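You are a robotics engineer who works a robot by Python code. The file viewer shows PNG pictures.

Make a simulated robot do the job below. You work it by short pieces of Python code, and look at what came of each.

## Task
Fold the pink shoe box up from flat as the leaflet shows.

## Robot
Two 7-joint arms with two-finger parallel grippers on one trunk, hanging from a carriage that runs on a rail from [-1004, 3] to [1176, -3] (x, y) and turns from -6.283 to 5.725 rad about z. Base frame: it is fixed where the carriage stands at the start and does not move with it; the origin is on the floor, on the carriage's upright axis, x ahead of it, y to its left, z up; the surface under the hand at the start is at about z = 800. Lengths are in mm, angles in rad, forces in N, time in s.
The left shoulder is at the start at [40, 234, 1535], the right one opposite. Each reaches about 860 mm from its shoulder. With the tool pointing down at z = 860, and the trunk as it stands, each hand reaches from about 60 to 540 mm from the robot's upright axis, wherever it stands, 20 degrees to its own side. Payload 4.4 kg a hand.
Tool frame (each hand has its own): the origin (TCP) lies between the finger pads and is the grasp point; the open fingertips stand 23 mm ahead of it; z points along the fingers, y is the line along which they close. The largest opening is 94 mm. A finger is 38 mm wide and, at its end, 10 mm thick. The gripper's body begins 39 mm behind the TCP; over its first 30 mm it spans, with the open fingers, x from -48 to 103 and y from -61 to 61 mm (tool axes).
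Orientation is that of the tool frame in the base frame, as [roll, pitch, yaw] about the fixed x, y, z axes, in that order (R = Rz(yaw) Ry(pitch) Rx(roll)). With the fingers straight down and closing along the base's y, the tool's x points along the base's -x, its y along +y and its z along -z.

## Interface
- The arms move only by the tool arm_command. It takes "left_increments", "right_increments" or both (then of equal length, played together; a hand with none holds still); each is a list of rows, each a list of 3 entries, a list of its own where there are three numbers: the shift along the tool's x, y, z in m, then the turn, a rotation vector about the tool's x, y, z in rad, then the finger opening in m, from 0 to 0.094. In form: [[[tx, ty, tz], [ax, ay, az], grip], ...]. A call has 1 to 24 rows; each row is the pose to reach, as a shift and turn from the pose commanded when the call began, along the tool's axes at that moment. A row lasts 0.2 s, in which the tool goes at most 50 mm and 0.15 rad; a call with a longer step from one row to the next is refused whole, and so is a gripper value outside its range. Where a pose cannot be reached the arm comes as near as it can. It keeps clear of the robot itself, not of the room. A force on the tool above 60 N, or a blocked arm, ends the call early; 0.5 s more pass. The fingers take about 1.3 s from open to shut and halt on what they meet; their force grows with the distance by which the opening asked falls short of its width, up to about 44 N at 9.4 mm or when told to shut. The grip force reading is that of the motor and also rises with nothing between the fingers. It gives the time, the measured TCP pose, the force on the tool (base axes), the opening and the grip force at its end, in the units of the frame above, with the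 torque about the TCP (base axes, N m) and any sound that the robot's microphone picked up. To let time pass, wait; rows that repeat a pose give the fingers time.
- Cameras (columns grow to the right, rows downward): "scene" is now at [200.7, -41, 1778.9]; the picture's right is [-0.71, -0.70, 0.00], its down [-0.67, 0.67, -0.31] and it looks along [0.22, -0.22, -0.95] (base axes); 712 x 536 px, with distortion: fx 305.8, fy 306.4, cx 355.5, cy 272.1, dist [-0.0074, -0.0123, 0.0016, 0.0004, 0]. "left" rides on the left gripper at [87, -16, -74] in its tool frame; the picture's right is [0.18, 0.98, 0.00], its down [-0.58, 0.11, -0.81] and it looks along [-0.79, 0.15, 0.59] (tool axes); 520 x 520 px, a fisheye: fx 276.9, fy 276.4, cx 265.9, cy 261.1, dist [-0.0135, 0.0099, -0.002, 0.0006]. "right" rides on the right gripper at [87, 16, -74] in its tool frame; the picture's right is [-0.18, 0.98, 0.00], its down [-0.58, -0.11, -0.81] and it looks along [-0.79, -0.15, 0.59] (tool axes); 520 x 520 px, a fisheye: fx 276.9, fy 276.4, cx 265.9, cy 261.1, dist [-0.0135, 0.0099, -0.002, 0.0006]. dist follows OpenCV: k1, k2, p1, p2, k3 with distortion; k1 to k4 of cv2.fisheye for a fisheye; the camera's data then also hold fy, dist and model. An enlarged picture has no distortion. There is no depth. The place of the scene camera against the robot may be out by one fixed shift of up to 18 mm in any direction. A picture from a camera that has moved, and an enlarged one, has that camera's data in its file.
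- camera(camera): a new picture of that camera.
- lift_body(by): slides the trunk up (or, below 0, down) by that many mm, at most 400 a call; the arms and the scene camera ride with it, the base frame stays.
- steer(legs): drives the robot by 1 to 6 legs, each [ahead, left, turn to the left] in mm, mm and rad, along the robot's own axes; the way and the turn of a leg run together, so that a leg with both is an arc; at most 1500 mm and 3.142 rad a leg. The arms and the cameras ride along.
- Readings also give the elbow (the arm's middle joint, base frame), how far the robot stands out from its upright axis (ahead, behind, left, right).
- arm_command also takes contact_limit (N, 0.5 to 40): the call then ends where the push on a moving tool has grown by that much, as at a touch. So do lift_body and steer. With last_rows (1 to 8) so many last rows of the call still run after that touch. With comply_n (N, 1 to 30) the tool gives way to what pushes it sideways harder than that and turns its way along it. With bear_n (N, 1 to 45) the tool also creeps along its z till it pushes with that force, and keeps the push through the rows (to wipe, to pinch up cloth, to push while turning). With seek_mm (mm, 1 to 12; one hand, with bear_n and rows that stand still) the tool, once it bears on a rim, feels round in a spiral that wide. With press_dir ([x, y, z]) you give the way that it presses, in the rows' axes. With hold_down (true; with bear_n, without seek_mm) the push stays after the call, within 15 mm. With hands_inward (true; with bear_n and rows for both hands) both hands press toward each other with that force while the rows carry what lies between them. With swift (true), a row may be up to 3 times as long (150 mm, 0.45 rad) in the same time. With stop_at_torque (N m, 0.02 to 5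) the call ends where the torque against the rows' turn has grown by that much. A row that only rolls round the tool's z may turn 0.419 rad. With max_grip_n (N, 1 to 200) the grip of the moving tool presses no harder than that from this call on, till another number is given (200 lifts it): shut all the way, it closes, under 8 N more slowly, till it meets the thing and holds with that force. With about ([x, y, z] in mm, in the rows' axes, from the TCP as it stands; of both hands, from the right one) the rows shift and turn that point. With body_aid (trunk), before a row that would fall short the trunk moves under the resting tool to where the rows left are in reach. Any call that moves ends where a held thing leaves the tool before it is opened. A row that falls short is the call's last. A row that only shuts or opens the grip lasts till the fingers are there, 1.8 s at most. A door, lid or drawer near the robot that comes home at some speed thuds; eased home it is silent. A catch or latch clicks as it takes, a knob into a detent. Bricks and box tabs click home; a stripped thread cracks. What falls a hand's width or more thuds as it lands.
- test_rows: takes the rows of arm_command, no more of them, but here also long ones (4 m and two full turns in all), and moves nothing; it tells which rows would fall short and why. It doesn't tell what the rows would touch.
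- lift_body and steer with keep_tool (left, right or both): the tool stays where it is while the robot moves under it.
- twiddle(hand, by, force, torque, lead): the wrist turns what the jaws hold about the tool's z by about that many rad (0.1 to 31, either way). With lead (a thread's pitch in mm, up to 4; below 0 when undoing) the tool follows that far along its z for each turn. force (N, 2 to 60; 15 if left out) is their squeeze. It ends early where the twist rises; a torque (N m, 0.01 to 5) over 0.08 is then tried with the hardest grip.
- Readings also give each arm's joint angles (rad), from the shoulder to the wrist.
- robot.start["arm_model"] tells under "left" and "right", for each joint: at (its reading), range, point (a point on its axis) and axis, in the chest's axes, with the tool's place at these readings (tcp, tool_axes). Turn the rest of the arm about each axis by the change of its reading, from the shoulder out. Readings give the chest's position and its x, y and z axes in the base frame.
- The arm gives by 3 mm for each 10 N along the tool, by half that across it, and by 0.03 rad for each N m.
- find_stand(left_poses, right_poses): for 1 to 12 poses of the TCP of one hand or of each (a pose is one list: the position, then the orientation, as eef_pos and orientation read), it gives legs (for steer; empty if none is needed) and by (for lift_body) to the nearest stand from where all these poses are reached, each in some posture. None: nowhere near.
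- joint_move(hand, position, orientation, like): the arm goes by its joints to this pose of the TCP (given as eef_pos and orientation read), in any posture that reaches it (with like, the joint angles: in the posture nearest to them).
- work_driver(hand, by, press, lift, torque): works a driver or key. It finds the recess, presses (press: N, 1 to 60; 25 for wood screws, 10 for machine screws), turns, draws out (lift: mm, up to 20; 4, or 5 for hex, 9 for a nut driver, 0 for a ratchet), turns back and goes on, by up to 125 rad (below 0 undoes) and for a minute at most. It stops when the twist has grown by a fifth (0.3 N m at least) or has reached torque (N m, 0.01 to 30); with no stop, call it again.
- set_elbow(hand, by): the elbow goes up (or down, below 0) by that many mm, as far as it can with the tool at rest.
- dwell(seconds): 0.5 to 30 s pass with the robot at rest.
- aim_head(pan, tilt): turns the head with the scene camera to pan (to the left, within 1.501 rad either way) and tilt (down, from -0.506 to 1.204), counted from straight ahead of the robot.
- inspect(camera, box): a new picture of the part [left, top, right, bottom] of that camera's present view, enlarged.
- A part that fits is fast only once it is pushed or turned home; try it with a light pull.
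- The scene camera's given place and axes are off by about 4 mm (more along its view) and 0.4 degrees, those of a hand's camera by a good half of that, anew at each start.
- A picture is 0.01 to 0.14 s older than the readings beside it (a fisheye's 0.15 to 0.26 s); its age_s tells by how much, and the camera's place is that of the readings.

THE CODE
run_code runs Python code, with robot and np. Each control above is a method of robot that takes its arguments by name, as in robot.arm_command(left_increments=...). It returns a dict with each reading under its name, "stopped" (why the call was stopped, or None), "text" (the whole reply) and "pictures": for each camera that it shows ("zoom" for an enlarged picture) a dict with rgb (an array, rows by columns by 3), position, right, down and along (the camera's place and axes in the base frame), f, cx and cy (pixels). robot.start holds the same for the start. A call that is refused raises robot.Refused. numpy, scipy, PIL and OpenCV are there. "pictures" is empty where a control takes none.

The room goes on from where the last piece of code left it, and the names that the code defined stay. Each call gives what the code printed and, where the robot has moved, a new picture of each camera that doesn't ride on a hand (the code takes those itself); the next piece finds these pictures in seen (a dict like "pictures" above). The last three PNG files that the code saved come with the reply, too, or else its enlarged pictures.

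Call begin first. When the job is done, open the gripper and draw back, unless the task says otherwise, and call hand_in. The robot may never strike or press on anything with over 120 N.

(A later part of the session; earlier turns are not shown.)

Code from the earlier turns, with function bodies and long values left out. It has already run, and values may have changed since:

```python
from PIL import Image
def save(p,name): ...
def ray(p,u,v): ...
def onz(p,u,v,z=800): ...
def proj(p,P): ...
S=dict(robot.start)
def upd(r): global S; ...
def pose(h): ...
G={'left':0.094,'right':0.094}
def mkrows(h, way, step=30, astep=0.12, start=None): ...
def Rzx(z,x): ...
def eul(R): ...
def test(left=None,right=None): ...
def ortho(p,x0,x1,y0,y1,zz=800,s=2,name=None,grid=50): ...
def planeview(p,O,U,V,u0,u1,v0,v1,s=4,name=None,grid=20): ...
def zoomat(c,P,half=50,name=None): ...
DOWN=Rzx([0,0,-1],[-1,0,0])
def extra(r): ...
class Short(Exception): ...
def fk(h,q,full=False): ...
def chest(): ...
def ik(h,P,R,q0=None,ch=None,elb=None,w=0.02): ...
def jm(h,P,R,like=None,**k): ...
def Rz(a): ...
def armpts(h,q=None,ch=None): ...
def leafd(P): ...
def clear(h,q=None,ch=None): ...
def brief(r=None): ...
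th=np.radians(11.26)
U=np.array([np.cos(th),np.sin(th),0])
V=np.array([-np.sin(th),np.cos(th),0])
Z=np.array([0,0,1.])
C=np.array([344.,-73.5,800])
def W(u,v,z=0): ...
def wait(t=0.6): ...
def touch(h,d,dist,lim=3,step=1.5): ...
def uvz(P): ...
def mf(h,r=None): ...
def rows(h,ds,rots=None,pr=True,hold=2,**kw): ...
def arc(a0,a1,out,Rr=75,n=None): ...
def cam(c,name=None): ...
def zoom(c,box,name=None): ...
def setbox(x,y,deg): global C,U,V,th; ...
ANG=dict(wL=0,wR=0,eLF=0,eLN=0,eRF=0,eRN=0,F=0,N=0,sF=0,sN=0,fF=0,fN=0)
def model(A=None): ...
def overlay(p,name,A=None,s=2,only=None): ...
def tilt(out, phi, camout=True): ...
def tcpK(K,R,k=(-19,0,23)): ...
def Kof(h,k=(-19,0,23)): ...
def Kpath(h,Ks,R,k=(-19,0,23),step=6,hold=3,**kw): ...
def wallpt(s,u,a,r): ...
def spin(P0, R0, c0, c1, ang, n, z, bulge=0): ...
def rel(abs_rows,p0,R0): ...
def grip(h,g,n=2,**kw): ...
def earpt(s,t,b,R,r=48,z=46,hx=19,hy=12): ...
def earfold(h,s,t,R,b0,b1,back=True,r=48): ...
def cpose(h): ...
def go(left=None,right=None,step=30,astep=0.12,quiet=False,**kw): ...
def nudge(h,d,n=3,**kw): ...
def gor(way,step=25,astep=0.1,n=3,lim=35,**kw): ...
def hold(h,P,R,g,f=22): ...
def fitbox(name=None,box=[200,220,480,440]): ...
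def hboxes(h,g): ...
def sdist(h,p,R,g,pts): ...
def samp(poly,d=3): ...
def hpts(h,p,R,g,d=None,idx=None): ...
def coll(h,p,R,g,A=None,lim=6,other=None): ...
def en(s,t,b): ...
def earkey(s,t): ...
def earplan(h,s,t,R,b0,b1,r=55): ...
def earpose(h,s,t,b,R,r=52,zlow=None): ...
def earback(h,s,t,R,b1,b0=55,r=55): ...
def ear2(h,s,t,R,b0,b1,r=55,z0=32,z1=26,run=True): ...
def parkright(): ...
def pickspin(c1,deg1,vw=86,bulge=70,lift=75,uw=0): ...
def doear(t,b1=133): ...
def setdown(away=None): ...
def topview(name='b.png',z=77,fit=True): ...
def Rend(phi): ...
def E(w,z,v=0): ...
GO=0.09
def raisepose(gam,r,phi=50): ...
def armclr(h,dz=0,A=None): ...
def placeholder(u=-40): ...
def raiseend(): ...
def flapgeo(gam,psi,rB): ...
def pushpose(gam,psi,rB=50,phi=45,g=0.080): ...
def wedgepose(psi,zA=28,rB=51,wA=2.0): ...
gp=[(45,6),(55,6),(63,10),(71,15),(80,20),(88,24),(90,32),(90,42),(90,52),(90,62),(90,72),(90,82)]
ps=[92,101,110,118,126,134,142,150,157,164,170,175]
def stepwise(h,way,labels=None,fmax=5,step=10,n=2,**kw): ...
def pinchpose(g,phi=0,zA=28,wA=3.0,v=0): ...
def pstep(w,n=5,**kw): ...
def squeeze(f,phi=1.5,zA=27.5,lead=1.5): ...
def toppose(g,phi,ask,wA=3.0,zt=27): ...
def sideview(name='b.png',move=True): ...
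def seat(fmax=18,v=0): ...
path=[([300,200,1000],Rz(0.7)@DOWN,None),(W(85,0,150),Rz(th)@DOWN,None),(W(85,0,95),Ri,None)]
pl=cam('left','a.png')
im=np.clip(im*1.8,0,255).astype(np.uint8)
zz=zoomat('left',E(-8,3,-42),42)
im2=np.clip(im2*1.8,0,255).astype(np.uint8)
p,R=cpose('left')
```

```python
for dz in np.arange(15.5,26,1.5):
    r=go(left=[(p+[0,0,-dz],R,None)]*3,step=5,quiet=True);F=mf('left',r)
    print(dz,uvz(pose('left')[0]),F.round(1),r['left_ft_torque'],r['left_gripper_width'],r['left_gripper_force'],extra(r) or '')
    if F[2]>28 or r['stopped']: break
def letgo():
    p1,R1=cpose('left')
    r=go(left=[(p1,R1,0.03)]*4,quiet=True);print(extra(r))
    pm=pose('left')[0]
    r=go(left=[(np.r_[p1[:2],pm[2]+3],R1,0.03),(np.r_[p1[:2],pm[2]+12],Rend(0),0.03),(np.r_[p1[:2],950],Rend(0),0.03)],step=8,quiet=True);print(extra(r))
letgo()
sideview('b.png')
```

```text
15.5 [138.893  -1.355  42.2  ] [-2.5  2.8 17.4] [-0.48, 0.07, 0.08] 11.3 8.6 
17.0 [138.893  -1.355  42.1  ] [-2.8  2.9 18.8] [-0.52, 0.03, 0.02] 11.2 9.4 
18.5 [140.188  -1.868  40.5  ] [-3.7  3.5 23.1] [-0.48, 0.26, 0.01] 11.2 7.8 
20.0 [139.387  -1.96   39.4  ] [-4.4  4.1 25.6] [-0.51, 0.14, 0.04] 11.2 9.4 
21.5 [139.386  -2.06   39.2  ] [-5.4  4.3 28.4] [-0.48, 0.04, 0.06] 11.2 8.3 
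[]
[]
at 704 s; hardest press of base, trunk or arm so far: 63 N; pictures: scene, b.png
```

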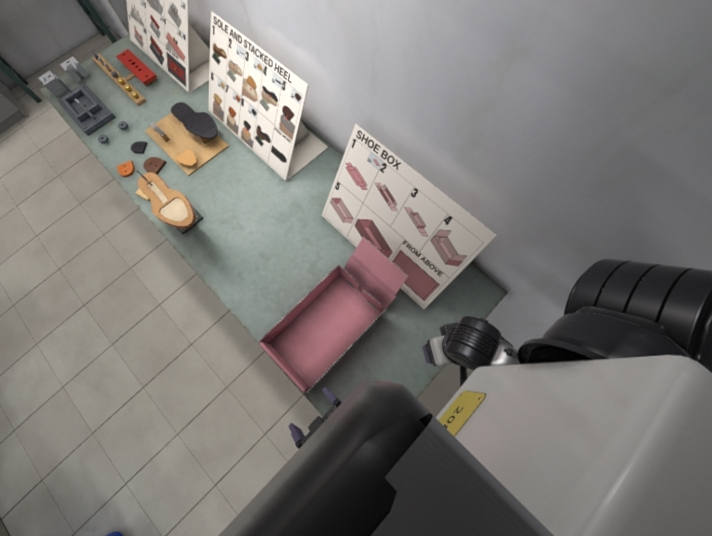

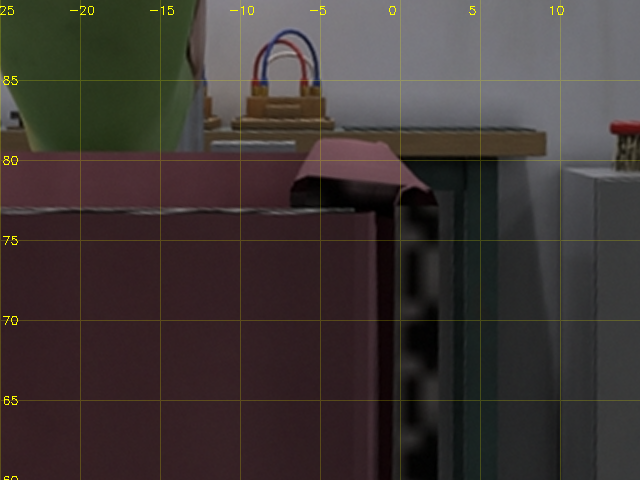

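```python
go(left=[(cpose('left')[0]+[0,60,90],cpose('left')[1],None),([250,300,990],DOWN,0.05)],quiet=True)
def topview(name='b.png',z=77,box=[200,200,450,460]):
    sc=zoom('scene',box);planeview(sc,W(0,0,z),U,V,-260,260,-120,120,s=2.7,name=name);return sc
sc=topview()
```

```text
at 707 s; hardest press of base, trunk or arm so far: 63 N; pictures: scene, b.png
```

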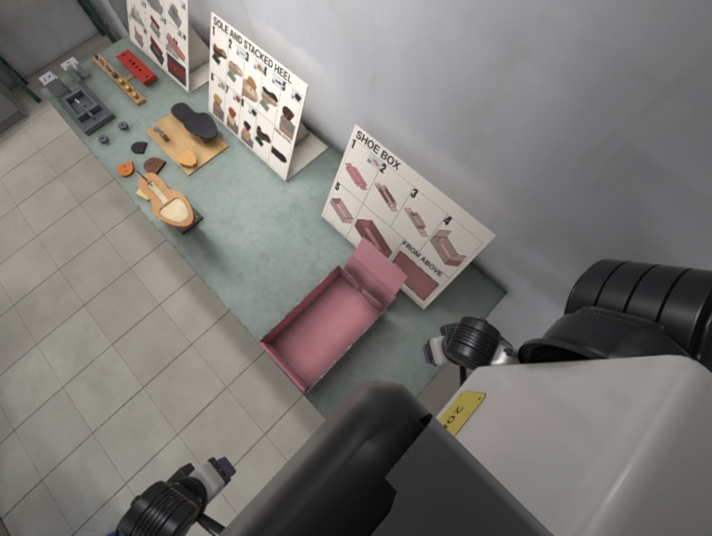

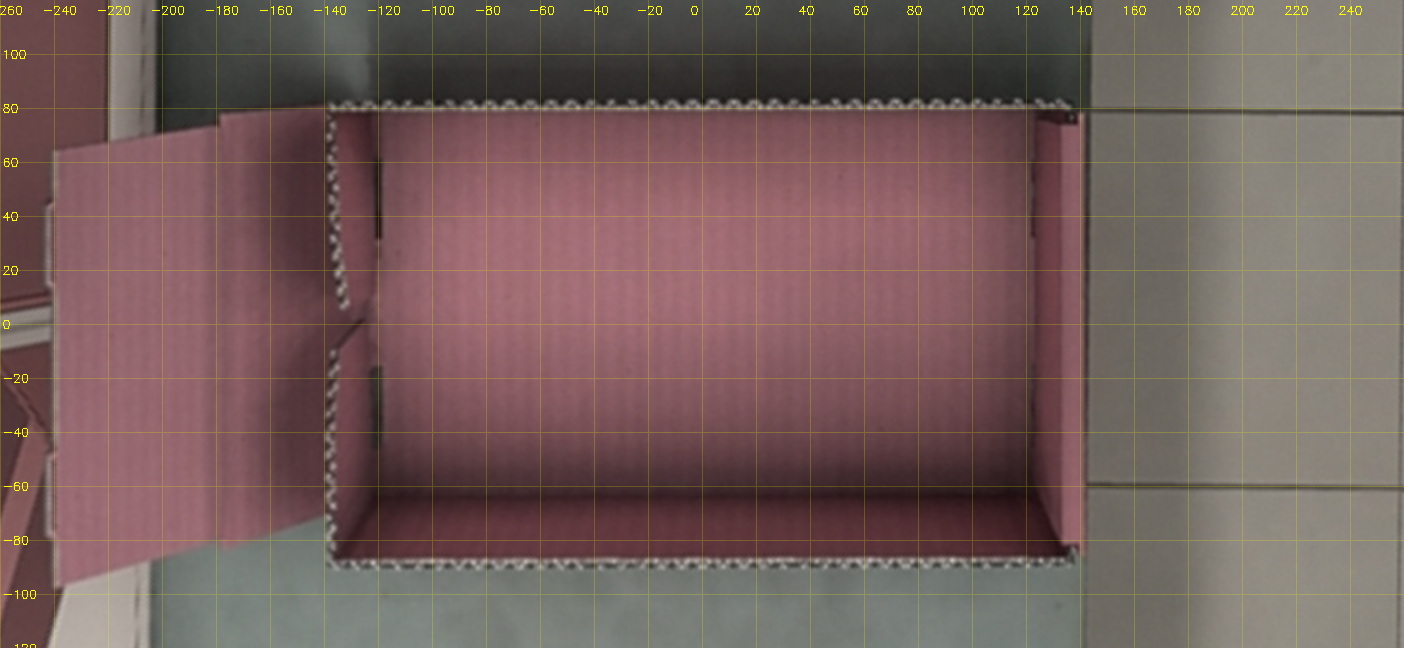

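```python
setbox(*(C-3.5*V)[:2],np.degrees(th))
Rp=Rz(th)@DOWN
go(left=[([250,150,1010],Rz(0.8)@DOWN,0.05),(W(0,84,150),Rp,0.05),(W(0,84,56),Rp,0.05)],step=20,quiet=True)
go(left=[(W(0,82.5,56),Rp,0.012)]*5,quiet=True)
grip('left',0.0,n=4,max_grip_n=15)
P0,R0=cpose('left');sh=np.array([0,35-C[1],0])
way=spin(P0+sh,R0,C+sh,np.array([330,35,800.]),np.radians(90)-np.pi-th,24,60,bulge=20)
full=[(P0+[0,0,60],R0,None),(P0+sh+[0,0,60],R0,None)]+way+[(way[-1][0]+[0,-83,0],way[-1][1],None)]
t=test(left=full[:2]+way[1::2]+full[-1:]);print(t)
if 'every row' in t:
    go(left=full[:2],step=10,quiet=True);go(left=way[:12],step=20,astep=0.08,quiet=True);go(left=full[14:],step=15,astep=0.08)
    setdown()
    go(left=[([440,200,1020],Rz(-0.7)@DOWN,None),([380,330,1000],DOWN,None)],quiet=True)
    setbox(330,-48,90);ANG.update(N=90,sN=90,fN=90,F=60,sF=0,fF=5)
    sc=topview();overlay(sc,'a.png')
```

```text
left w 2.8 14.4 F [-0.06 -0.16  0.09]  
every row is in reach
l [410.7 -48.1 915.1] [ 3.139 -0.004  1.569] F [-0.1  0.4 -1.3] w 2.8 14.5 el [ 329.  256. 1157.]
r [  83.3 -204.6  953.5] [3.139 0.004 2.539] F [1.  0.  0.6] w 69.7 0.0 el [-233. -283. 1141.]
  stopped None t 730.0 []
  clr {'leaf': 147, 'wall': 146}
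[411.1 -48.6 855.7] stopped in row 8 (left hand): the force on the tool changed by as much as was asked; the commanded pose now lies on the row's line, as far along as the tool got
left w 39.7 0.2 F [-0.28  0.09 -0.09]
at 740 s; hardest press of base, trunk or arm so far: 63 N; pictures: scene, b.png, a.png
```

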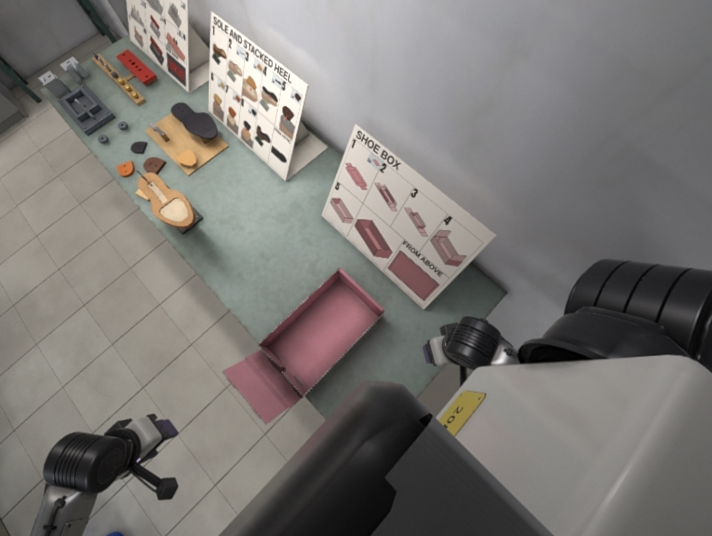

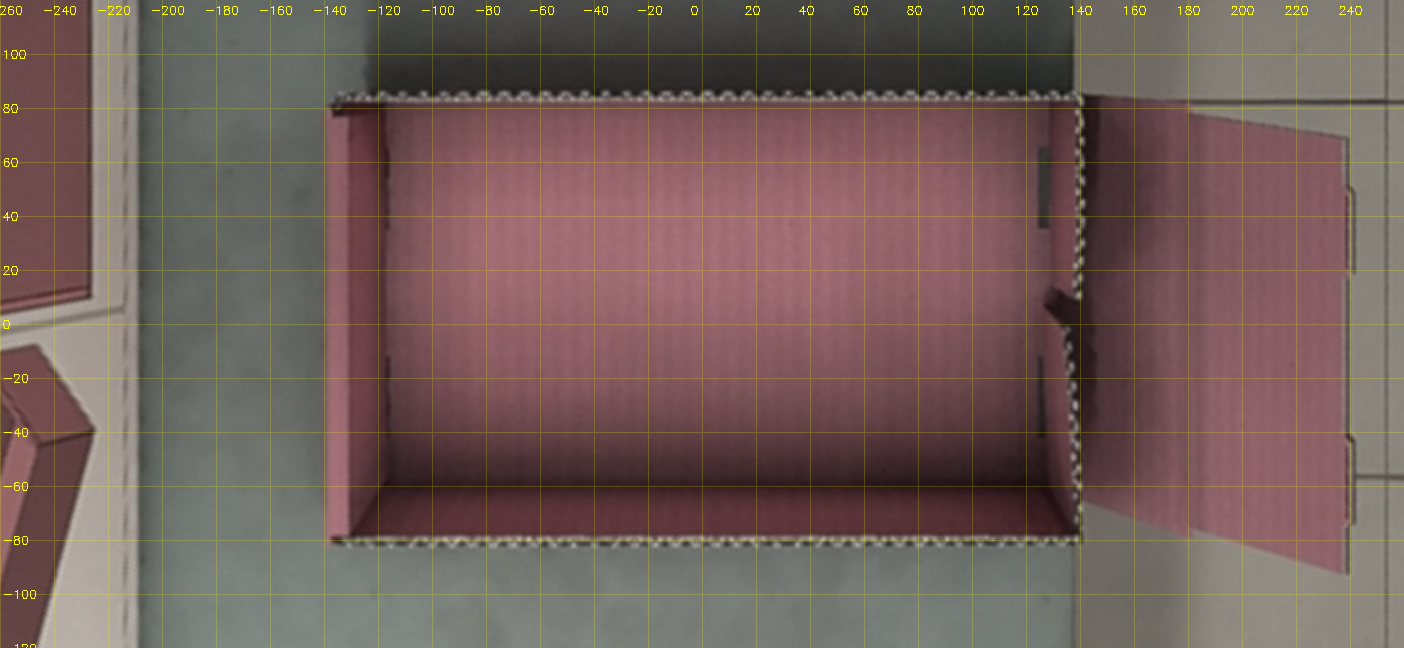

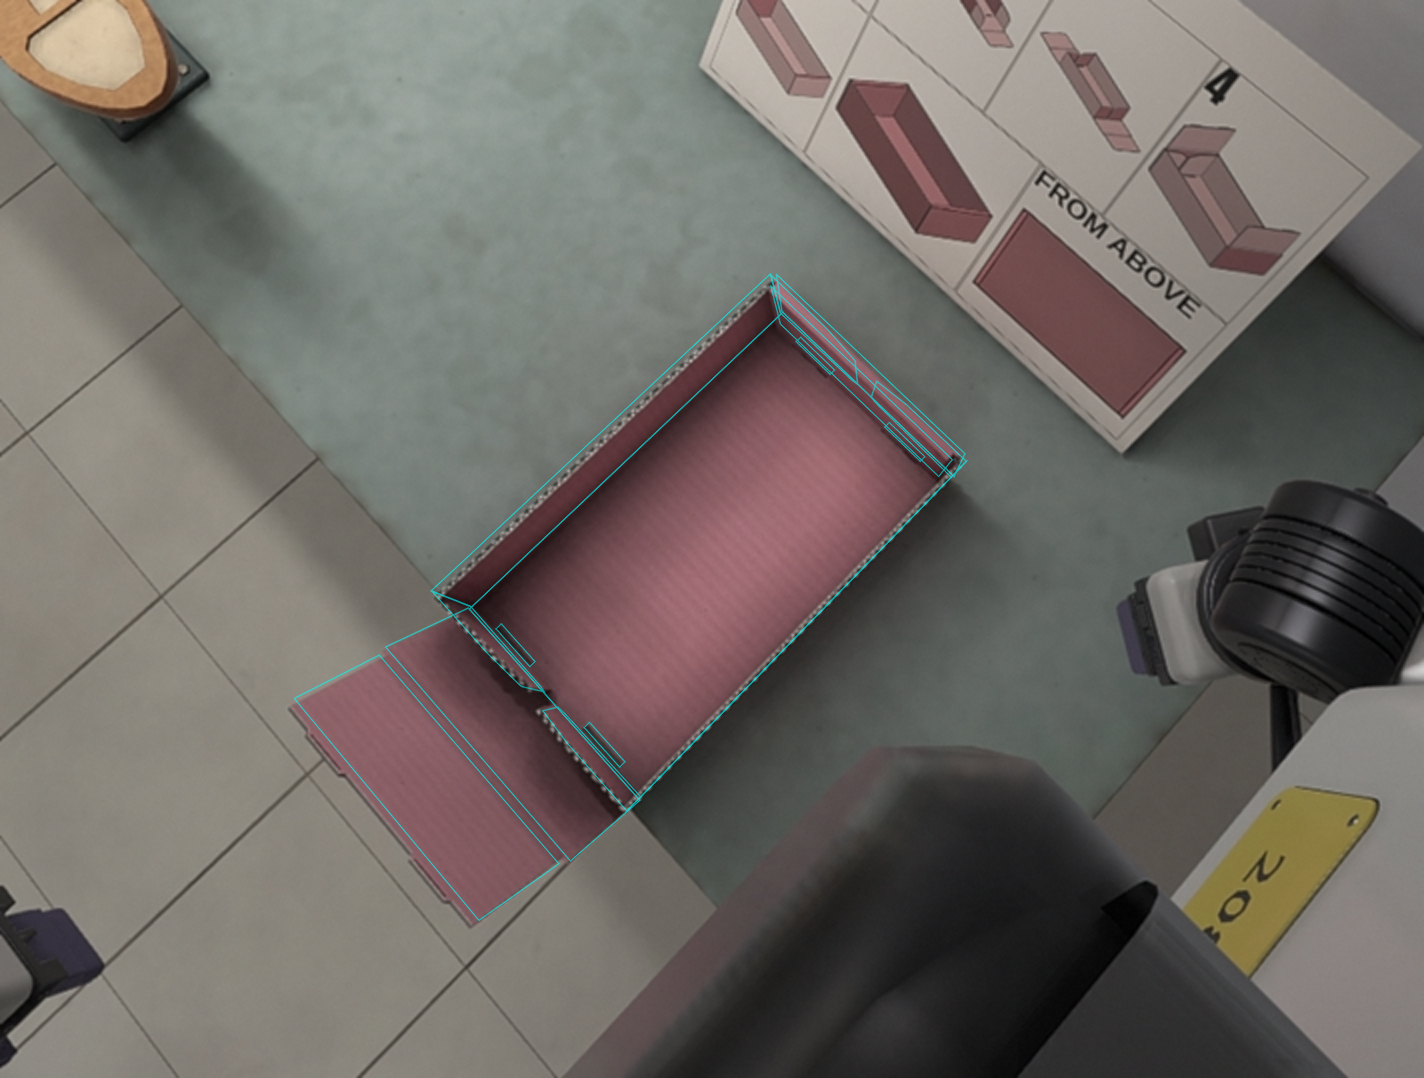

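```python
setbox(329.7,-46.3,90.0);ANG.update(wL=87.5,wR=90.5)
def placeholder(u=-40):
    RHo=Rz(th-np.pi/2)@DOWN
    pts=[([150,-150,950],Rz(-0.3)@DOWN,0.07),(W(u,0,135),RHo,0.07),(W(u,0,45),RHo,0.07)]
    for w in mkrows('right',pts,step=25):
        c=coll('right',*w,lim=10)
        if c: print(w[0].round(),c)
    gor(pts);hold('right',W(u,0,26),RHo,0.07);print('arm',armclr('right'))
placeholder()
R0e=Rend(0)
path=[(W(300,0,210),Rend(10),0.0),(W(95,-40,210),R0e,0.0),(W(95,-40,78),R0e,0.0)]
for w in mkrows('left',path,step=25):
    c=coll('left',*w,lim=8,other=('right',*pose('right'),G['right']))
    if c: print(w[0].round(),c)
t=test(left=path);print(t)
if 'every row' in t:
    go(left=path+[path[-1]]*3,step=25)
    stepwise('left',[(W(95,v,78),R0e,0.0) for v in (-54,-58,-61,-62.5)],n=4,fmax=4)
    go(left=[(W(95,-45,78),R0e,0.0),(W(95,-45,210),R0e,0.0),(W(330,0,210),Rend(15),GO)],step=25,quiet=True)
    sc=topview()
```

```text
l [381.2 331.2 998. ] [-3.14   0.001 -3.141] F [-0.9 -0.1  0.1] w 39.7 0.0 el [ 165.  557. 1250.]
r [331.9 -85.6 846.1] [-3.138  0.003  3.14 ] F [ 0.2 -0.1  0.2] w 69.7 0.0 el [  36. -226. 1015.]
  stopped None t 745.9 []
  clr {'leaf': 136, 'wall': 203}
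l [381.6 330.7 996.7] [-3.138 -0.001 -3.141] F [ 0.4  0.8 -0.5] w 39.7 0.0 el [ 165.  557. 1250.]
r [329.5 -85.9 826.1] [-3.141 -0.003  3.14 ] F [-5.7 -1.4 20.6] w 69.7 0.1 el [  35. -227. 1015.]
  stopped None t 750.5 []
  clr {'leaf': 135, 'wall': 203}
arm 62
every row is in reach
l [370.7  49.2 878.5] [ 3.141 -0.001  3.14 ] F [ 0.3  0.2 -0.2] w 0.0 33.6 el [ 256.  350. 1110.]
r [329.6 -85.9 826.1] [-3.141 -0.003  3.14 ] F [-5.4 -0.8 22.2] w 69.7 0.1 el [  35. -227. 1015.]
  stopped None t 755.0 []
  clr {'leaf': 135, 'wall': 203}
0 err [-2.   0.2  0.6] F [-0.1 -0.2 -0.1] w 0.0 33.8  
1 err [0.  0.1 1.7] F [ 0.5 -0.1 -0.2] w 0.0 34.6  
2 err [-0.3  0.1  1. ] F [ 0.1  1.2 -0.5] w 0.0 34.1  
3 err [-0.1 -0.5  0.4] F [-0.5  1.2  0.2] w 0.0 33.9
at 763 s; hardest press of base, trunk or arm so far: 63 N; pictures: scene, b.png
```

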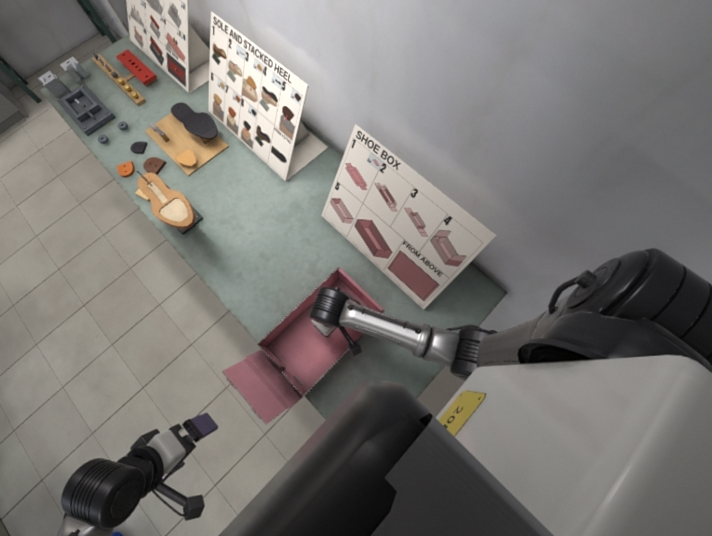

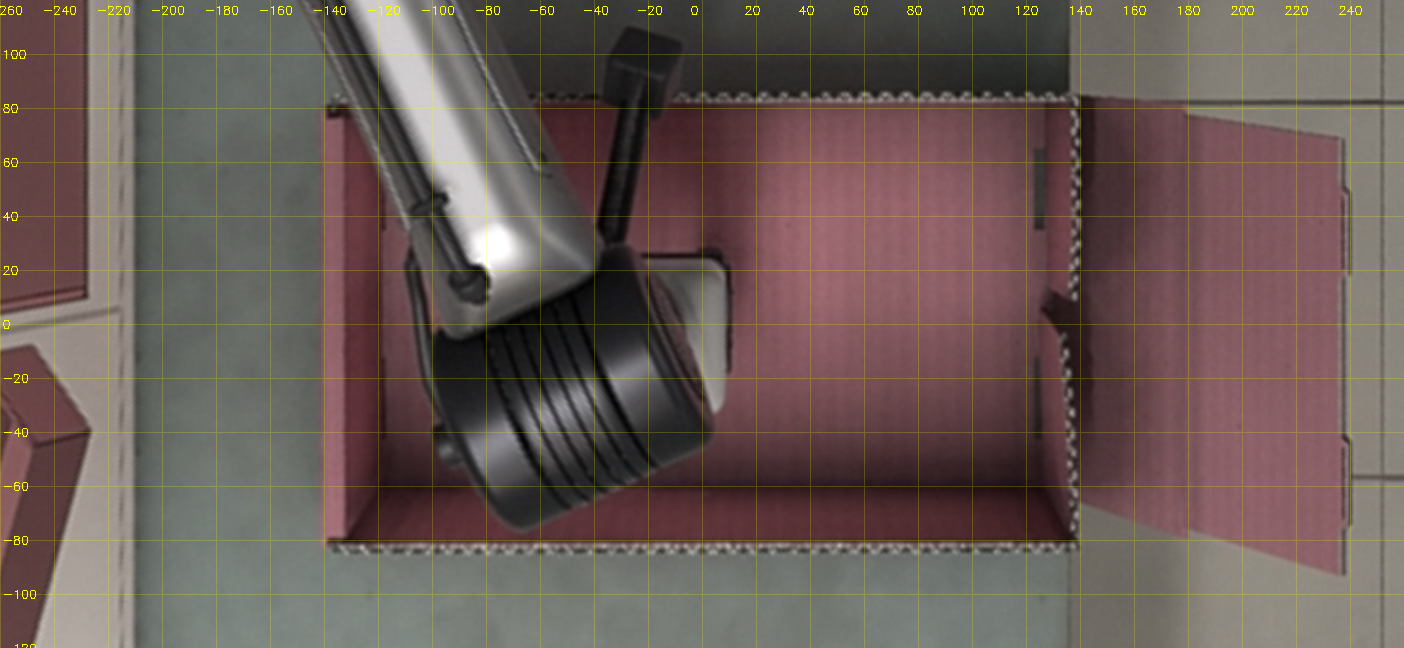

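```python
ANG.update(wR=88.5)
wayP=[pushpose(*x) for x in gp]
wayW=[wedgepose(p,wA=3.5) for p in ps];wayW[0]=(wayW[0][0],wayW[0][1],0.08)
pre=[(wayP[0][0]+[0,40,60],Rend(40),0.08)]
for (gam,psi),w in zip(gp+[(90,p) for p in ps],wayP+wayW):
    c=coll('left',*w,dict(F=gam,sF=psi/2,fF=psi/2),lim=3,other=('right',*pose('right'),G['right']))
    c={k:v for k,v in c.items() if 'tip' not in k and 'fing' not in k}
    if c: print(gam,psi,c)
t=test(left=(pre+wayP+wayW)[::2]);print(t)
if 'every row' in t:
    go(left=pre+[pre[0]]*2,step=20,quiet=True)
    ok=stepwise('left',wayP+wayW[:1],gp+[92],n=4,fmax=9)
    sc=zoomat('scene',W(110,0,60),62,'b.png')
```

```text
every row is in reach
(45, 6) err [-0.789  0.2    0.929] F [-0.1  0.1 -0. ] w 81.1 0.1  
(55, 6) err [0.612 0.1   0.318] F [-0.4 -0.2  0.1] w 80.6 0.1  
(63, 10) err [-1.335  0.8   -0.184] F [0.4 0.1 0. ] w 80.5 0.0  
(71, 15) err [ 0.114 -1.1    0.4  ] F [-0.1 -0.3 -0. ] w 80.5 0.0  
(80, 20) err [ 1.502 -2.    -0.028] F [ 0.6  0.3 -0.5] w 80.5 0.1  
(88, 24) err [-0.101  0.5    1.232] F [ 1.5  0.8 -0.5] w 80.1 0.1  
(90, 32) err [2.511 0.1   1.031] F [ 2.3  0.2 -0.5] w 80.0 0.2  
(90, 42) err [ 0.851 -0.8   -0.441] F [ 3.  -0.8 -0.1] w 80.0 0.1  
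(90, 52) err [1.444 0.9   1.281] F [ 1.9 -0.3  1.9] w 80.5 0.2  
(90, 62) err [0.986 1.8   0.362] F [ 1.9 -0.9  1.1] w 80.4 0.0  
(90, 72) err [1.1   1.9   2.396] F [ 1.  -0.2  1.9] w 80.5 0.0  
(90, 82) err [ 1.828 -0.1    1.411] F [1.1 0.2 1.6] w 80.6 1.1  
92 err [1.686 1.6   1.194] F [1.3 0.5 1.7] w 79.4 0.7
at 782 s; hardest press of base, trunk or arm so far: 63 N; pictures: scene, b.png
```

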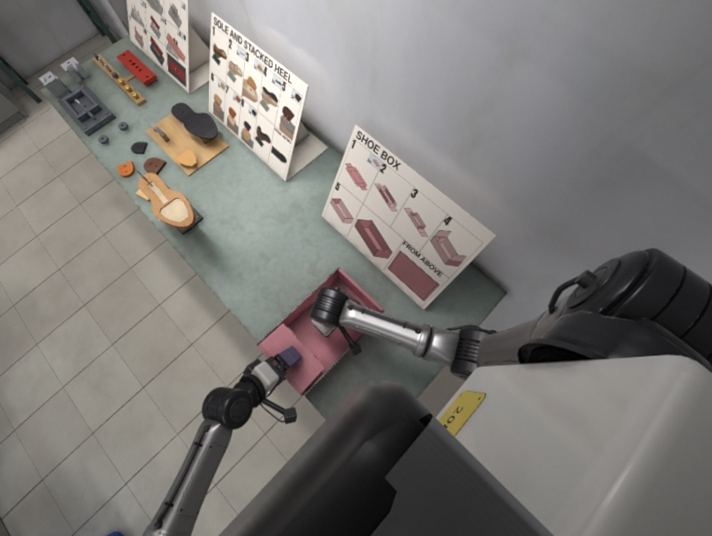

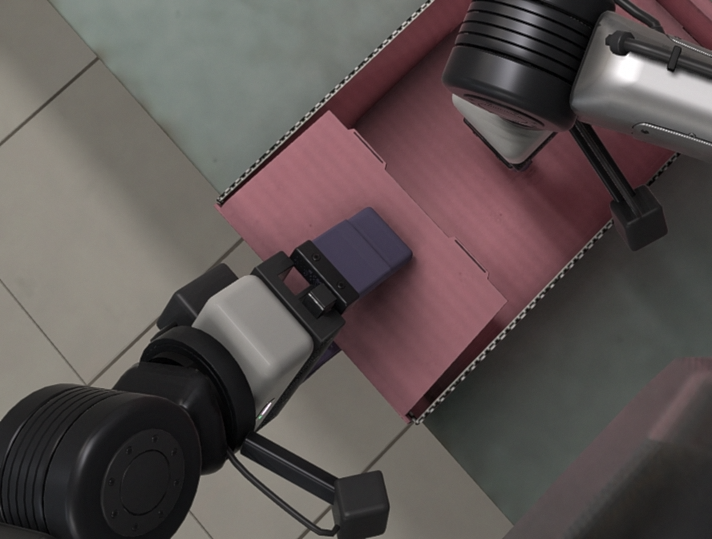

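```python
wayW=[wedgepose(p,wA=2.3) for p in ps]
ok=stepwise('left',wayW[1:9],ps[1:9],n=4,fmax=10)
cam('left','a.png')
sc=zoomat('scene',W(110,0,60),62,'b.png')
```

```text
101 err [1.717 0.    1.357] F [2.7 0.3 1.6] w 74.0 1.5  
110 err [1.77  1.    1.881] F [ 0.8 -0.4  1.4] w 68.9 1.6  
118 err [2.401 0.3   0.815] F [ 2.8 -0.3  1.1] w 61.0 2.5  
126 err [ 5.129 -0.7    0.533] F [2.2 0.3 0.9] w 48.2 5.5  
134 err [ 1.481 -0.3    2.18 ] F [2.7 1.1 1.8] w 47.9 3.5  
142 err [ 0.391 -0.7    1.802] F [3.2 0.6 2.2] w 43.1 3.2 (yield stop) 
150 err [ 1.502 -0.5    0.154] F [-1.2 -0.2  1.2] w 35.8 3.2  
157 err [ 0.664 -0.4    1.621] F [2.4 0.7 0.1] w 31.3 2.9 (yield stop)
at 792 s; hardest press of base, trunk or arm so far: 63 N; pictures: scene, a.png, b.png
```

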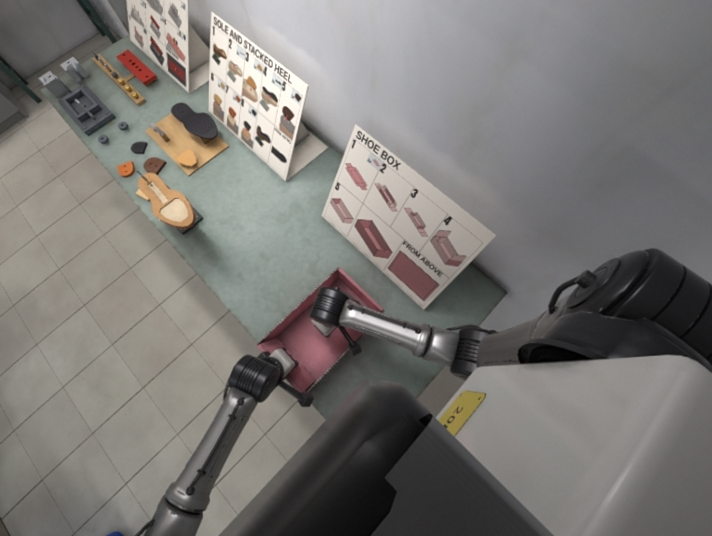

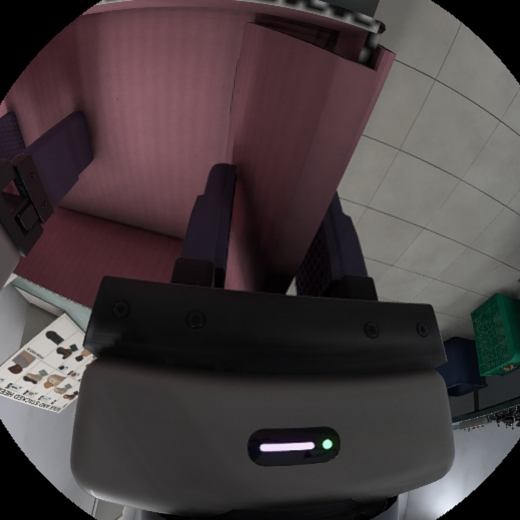

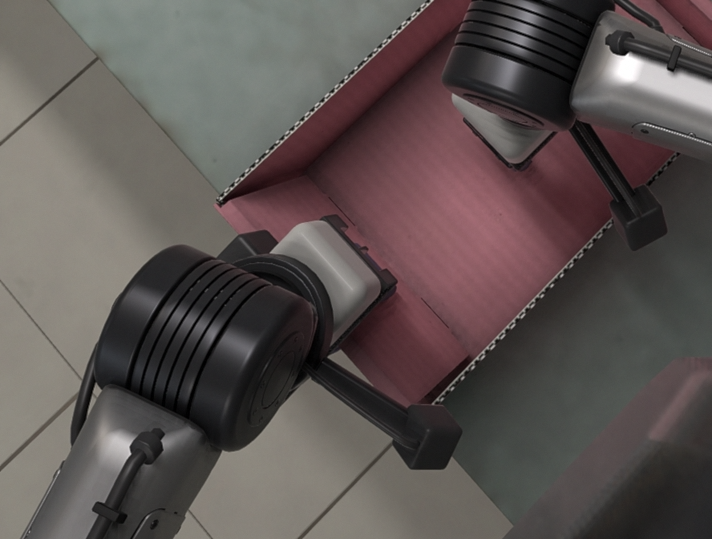

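```python
pstep(pinchpose(30,5,zA=26,wA=2.5))
pstep(pinchpose(27,1.5,zA=24.5,wA=2.5))
def squeeze(f,phi=1.5,zA=27.5,lead=1.5,wA=2.5):
    w=S['left_gripper_width'];P,R,_=pinchpose(max(9,w-lead),phi,zA=zA,wA=wA)
    return pstep((P,R,max(0,w-f/4.68)/1000),max_grip_n=200)
for i in range(9):
    r=squeeze(36,lead=4,zA=24.8+0.3*i)
    if abs(mf('left',r)[1])>13 or r['left_gripper_width']<11.5: break
zoom('left',[150,0,430,280],'a.png');
```

```text
ask 30.0 err [ 0.638 -0.2    0.88 ] F [3.2 1.1 3.8] T [0.05, 0.06, 0.02] w 30.7 2.6 
ask 27.0 err [ 0.193 -1.2   -0.646] F [1.6 0.4 2.7] T [-0.07, -0.02, 0.0] w 30.3 0.5 
ask 22.6 err [-0.357  0.3   -1.836] F [2.5 0.3 0.6] T [-0.1, 0.02, -0.02] w 26.3 13.7 
ask 18.6 err [ 0.444  0.1   -0.384] F [ 3.2 -1.   1.9] T [-0.34, 0.02, -0.01] w 23.0 21.5 
ask 15.3 err [0.095 0.8   0.459] F [2.2 0.2 2.9] T [-0.33, -0.1, 0.01] w 21.1 25.4 
ask 13.4 err [ 0.745 -0.7    0.084] F [ 2.6 -1.   1.3] T [-0.26, -0.15, -0.01] w 18.6 24.1 
ask 10.9 err [-1.305  0.7   -1.183] F [ 1.3 -1.2  2.7] T [-0.35, 0.0, 0.01] w 16.8 24.0 
ask 9.1 err [ 0.996 -0.5    0.34 ] F [ 1.2 -1.7  1.3] T [-0.03, 0.06, 0.0] w 12.2 13.5 
ask 4.5 err [ 1.896 -0.2    0.69 ] F [ 0.9 -0.3  3.1] T [0.6, -0.19, -0.01] w 8.6 28.2
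at 803 s; hardest press of base, trunk or arm so far: 63 N; pictures: scene, a.png
```

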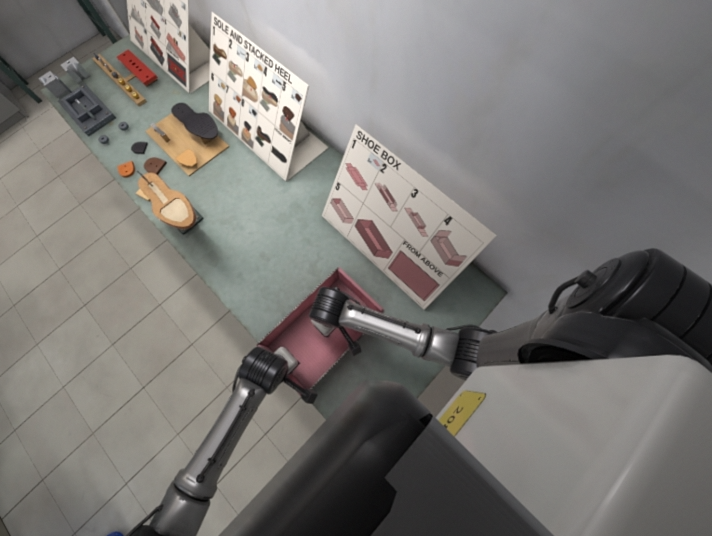

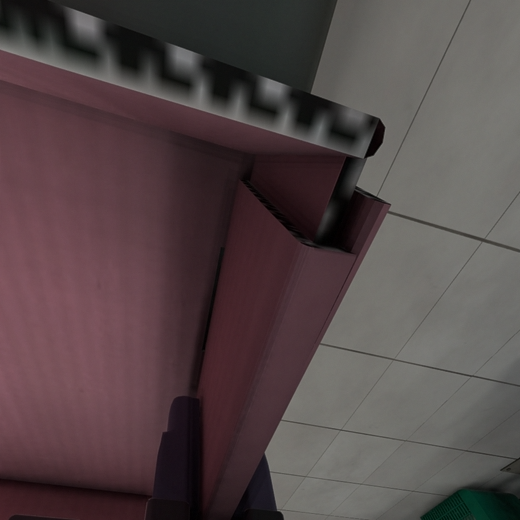

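```python
pstep(toppose(11,0,11.5,wA=4.5,zt=28))
pstep(toppose(12.5,-4,8.3,wA=3.5,zt=28))
p,R=pose('right')
gor([(np.r_[p[:2],940],R,None),([150,-150,950],Rz(-0.3)@DOWN,0.07),([85,-205,955],Rz(-0.6)@DOWN,None)])
z1=zoom('left',[200,20,400,220],'a.png')
p,R=cpose('left')
for dz in np.arange(2,27,1.5):
    r=go(left=[(p+[0,0,-dz],R,None)]*3,step=5,quiet=True);F=mf('left',r)
    print(dz,uvz(pose('left')[0]),F.round(1),r['left_ft_torque'],r['left_gripper_width'],r['left_gripper_force'],extra(r) or '')
    if F[2]>28 or r['stopped']: break
z1=zoom('left',[200,20,400,220],'b.png')
```

```text
ask 11.5 err [ 0.7  0.6 -1.1] F [ 0.3  0.3 -0.2] T [0.01, -0.02, 0.01] w 12.0 0.1 ['heard: click, click']
ask 8.3 err [ 0.882  0.9   -0.632] F [ 1.3 -1.  -0.3] T [-0.58, 0.08, -0.01] w 10.6 11.4 
l [328.1  93.5 849.6] [3.091 0.002 3.14 ] F [-0.1  0.9  1.9] w 10.8 12.9 el [ 213.  378. 1095.]
r [  82.5 -204.3  953.3] [-3.141 -0.001  2.539] F [-0.6  0.  -0.3] w 69.7 0.1 el [-234. -274. 1142.]
  stopped None t 812.1 []
  clr {'leaf': 146, 'wall': 152}
2.0 [139.8   1.4  49.5] [-0.9  1.6  5.2] [-0.68, -0.01, 0.09] 10.8 12.9 
3.5 [139.8   1.4  49.5] [-3.2  1.3  9.6] [-0.68, -0.02, 0.09] 10.8 12.4 
5.0 [140.5   0.1  49.8] [-3.8  1.7 13.1] [-0.67, 0.0, 0.08] 10.8 12.9 
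6.5 [140.2   1.1  48.5] [-2.4  0.5 13.4] [-0.67, 0.0, 0.05] 10.8 12.9 
8.0 [139.9   0.8  47.3] [-2.8  0.6 13.2] [-0.65, -0.02, 0.05] 10.8 13.0 
9.5 [140.   -0.1  46.4] [-1.9  2.  13.2] [-0.66, -0.01, 0.04] 10.8 12.8 
11.0 [140.4  -0.8  43.9] [-1.4  1.9 13.9] [-0.65, -0.01, 0.1] 10.8 12.9 
12.5 [140.1  -0.1  42.9] [-2.   1.6 13.9] [-0.68, -0.02, 0.04] 10.8 12.6 
14.0 [140.   -1.6  42.5] [-0.6  2.  16.2] [-0.7, 0.06, 0.06] 10.7 12.2 
15.5 [140.   -1.6  42.2] [-1.4  3.  17.9] [-0.75, 0.03, 0.07] 10.7 12.4 
17.0 [139.8   1.2  41.5] [-2.7  3.8 22.3] [-0.74, 0.09, 0.03] 10.7 11.7 
18.5 [139.7   1.2  41.1] [-2.9  3.9 24.1] [-0.71, 0.11, 0.08] 10.7 12.7 
20.0 [140.    0.7  38.9] [-2.6  2.6 27.6] [-0.67, 0.21, 0.06] 10.7 12.8 
21.5 [140.    0.7  38.8] [-3.4  3.2 31.8] [-0.63, 0.18, 0.03] 10.7 12.6
at 822 s; hardest press of base, trunk or arm so far: 63 N; pictures: scene, a.png, b.png
```

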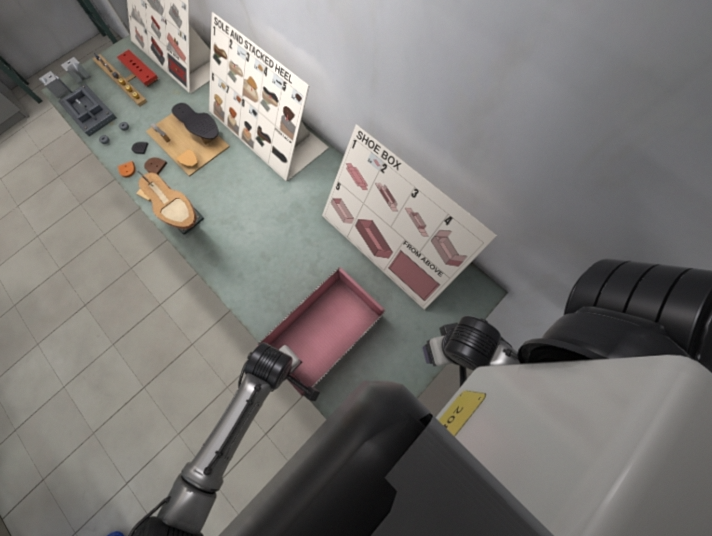

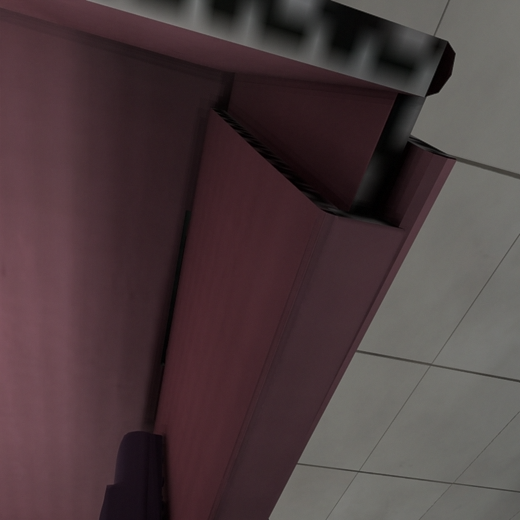

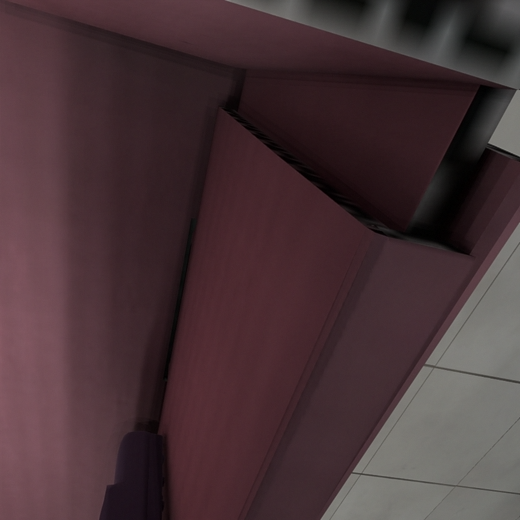

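```python
letgo();ANG.update(F=90,sF=90,fF=90)
Ri=tilt(-U,25)
path=[(W(110,0,160),Rz(0.8)@DOWN,0.094),(W(85,0,150),Rz(th)@DOWN,None),(W(85,0,97),Ri,None)]
print(test(left=path));go(left=path,step=25)
def tabs(t,name):
    ims=[]
    for s in(1,-1):
        zz=zoomat('left',W(t*133,s*42,3),42)
        im=planeview(zz,W(t*132.8,s*42,0),-t*V,Z,-42,42,-10,20,s=13,grid=0);ims.append(np.clip(im*1.8,0,255).astype(np.uint8))
    Image.fromarray(np.vstack(ims)).save(name)
tabs(1,'a.png')
path=[(W(60,0,160),Rz(th)@DOWN,None),(W(0,0,160),DOWN,None),(W(-70,0,150),Rz(th-np.pi)@DOWN,None),(W(-85,0,97),tilt(U,25),None)]
for w in mkrows('left',path,step=25):
    c=coll('left',*w,lim=8,other=('right',*pose('right'),G['right']))
    if c: print(w[0].round(),c)
t=test(left=path);print(t)
if 'every row' in t:
    go(left=path,step=25);tabs(-1,'b.png')
    go(left=[(W(-60,0,170),Rz(th-np.pi)@DOWN,None),([380,300,1000],Rz(-0.5)@DOWN,None)],quiet=True)
    sc=topview('c.png')
```

```text
[]
[]
every row is in reach
l [329.1  38.5 897.4] [-3.139  0.436 -1.571] F [-0.1 -0.2  0.2] w 93.5 0.1 el [ 216.  277. 1065.]
r [  82.8 -204.   953.1] [-3.139 -0.002  2.541] F [-0.4  0.3  0.1] w 69.7 0.1 el [-234. -274. 1142.]
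  stopped None t 832.2 []
  clr {'leaf': 146, 'wall': 152}
every row is in reach
l [ 328.3 -133.6  897.1] [-3.139  0.438  1.572] F [ 0.3 -0.5  0.1] w 93.5 0.0 el [ 317.  251. 1139.]
r [  82.9 -204.4  953.3] [-3.139 -0.002  2.541] F [-0.2 -0.9 -0.2] w 69.7 0.1 el [-234. -276. 1140.]
  stopped None t 840.4 []
  clr {'leaf': 148, 'wall': 153}
at 844 s; hardest press of base, trunk or arm so far: 63 N; pictures: scene, a.png, b.png, c.png
```

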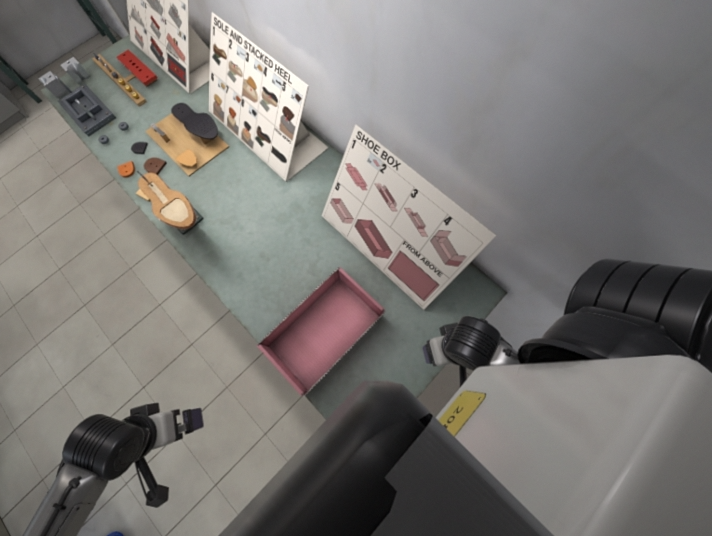

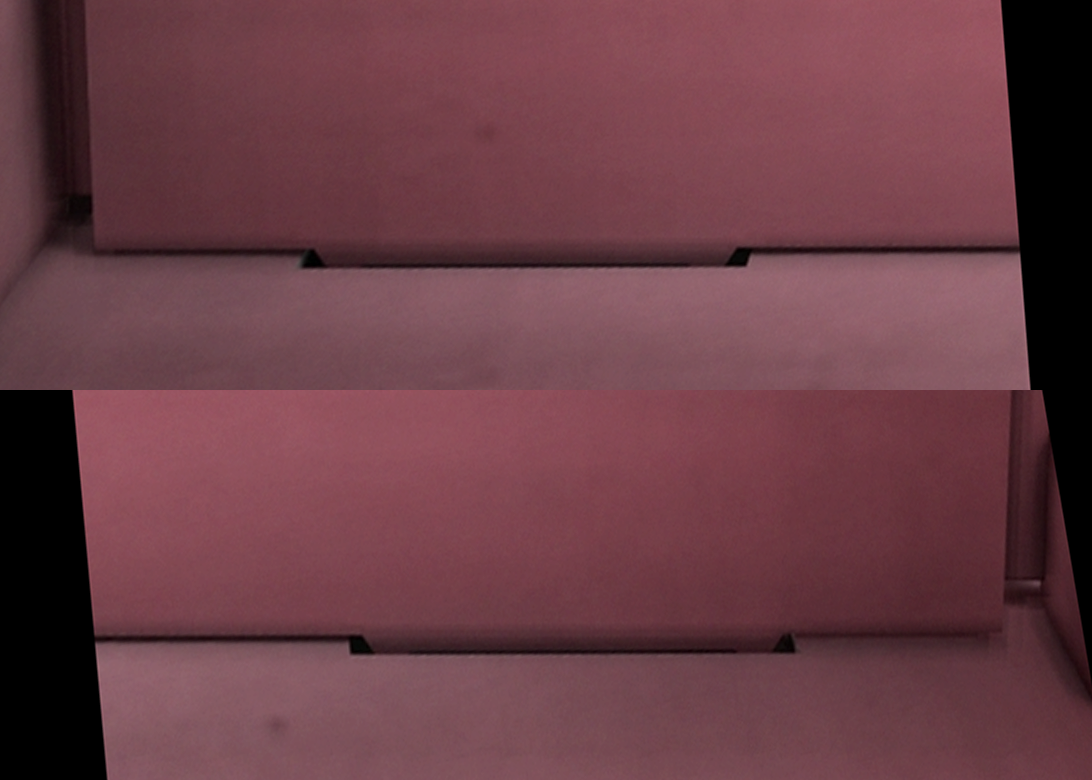

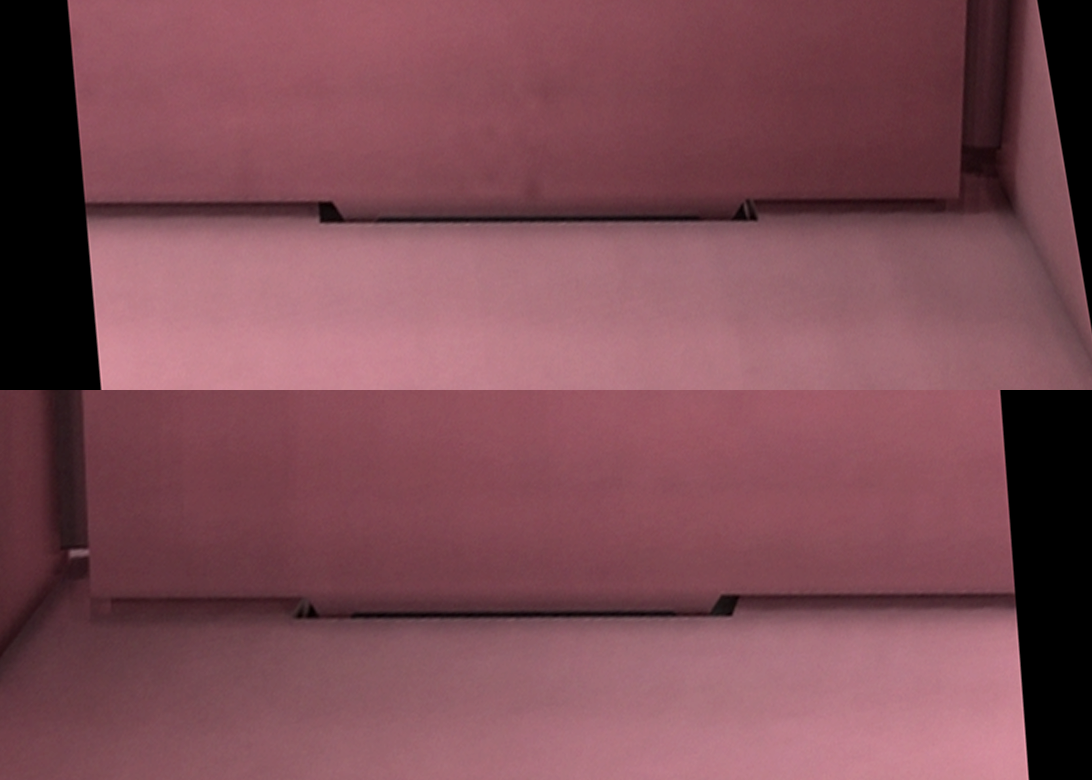

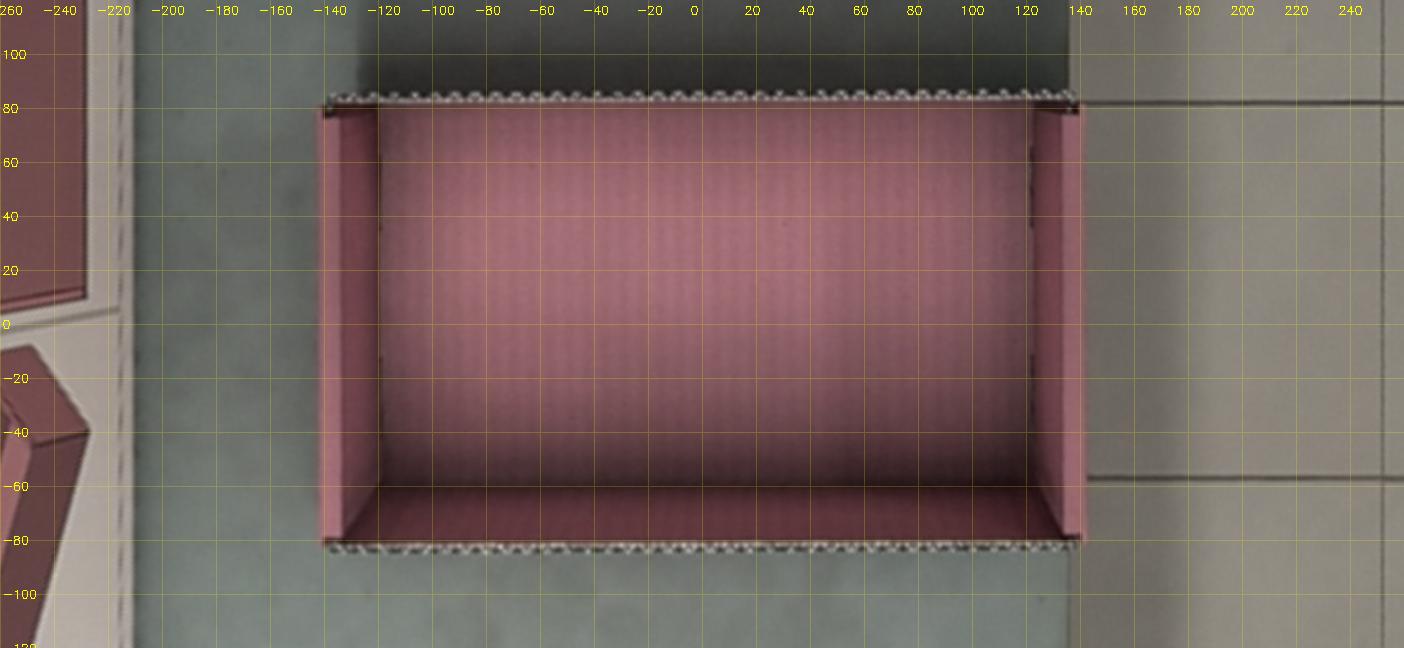

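```python
setbox(329.6,-46.5,90.2)
Rp=Rz(th)@DOWN
go(left=[([260,150,990],Rz(0.8)@DOWN,0.05),(W(0,83,150),Rp,0.05),(W(0,83,56),Rp,0.05)],step=20,quiet=True)
go(left=[(W(0,82,56),Rp,0.012)]*5,quiet=True)
grip('left',0.0,n=4,max_grip_n=15)
P0,R0=cpose('left')
way=spin(P0,R0,C,np.array([344,-70,800.]),np.radians(5)-th,12,30,bulge=20)
t=test(left=[(P0+[0,0,30],R0,None)]+way);print(t)
if 'every row' in t:
    r=go(left=[(P0+[0,0,30],R0,None)]*2,step=8,quiet=True);print(extra(r))
    go(left=way,step=15,astep=0.08)
    setdown()
    setbox(344,-70,5)
    go(left=[([340,220,990],DOWN,0.05)],quiet=True)
    sc=topview('c.png')
```

```text
left w 2.5 14.3 F [0.19 0.05 0.5 ]  
every row is in reach
[]
l [336.9  12.6 886.5] [ 3.139  0.002 -3.049] F [-0.4  0.4 -2. ] w 2.5 14.5 el [ 237.  319. 1089.]
r [  82.9 -204.2  953.1] [-3.139 -0.002  2.541] F [-0.3 -0.2  0.2] w 69.7 0.0 el [-235. -279. 1142.]
  stopped None t 859.7 []
  clr {'leaf': 147, 'wall': 152}
[334.7  13.7 856. ] stopped in row 8 (left hand): the force on the tool changed by as much as was asked; the commanded pose now lies on the row's line, as far along as the tool got
left w 39.4 0.0 F [0.18 0.13 0.34]
at 868 s; hardest press of base, trunk or arm so far: 63 N; pictures: scene, c.png
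```

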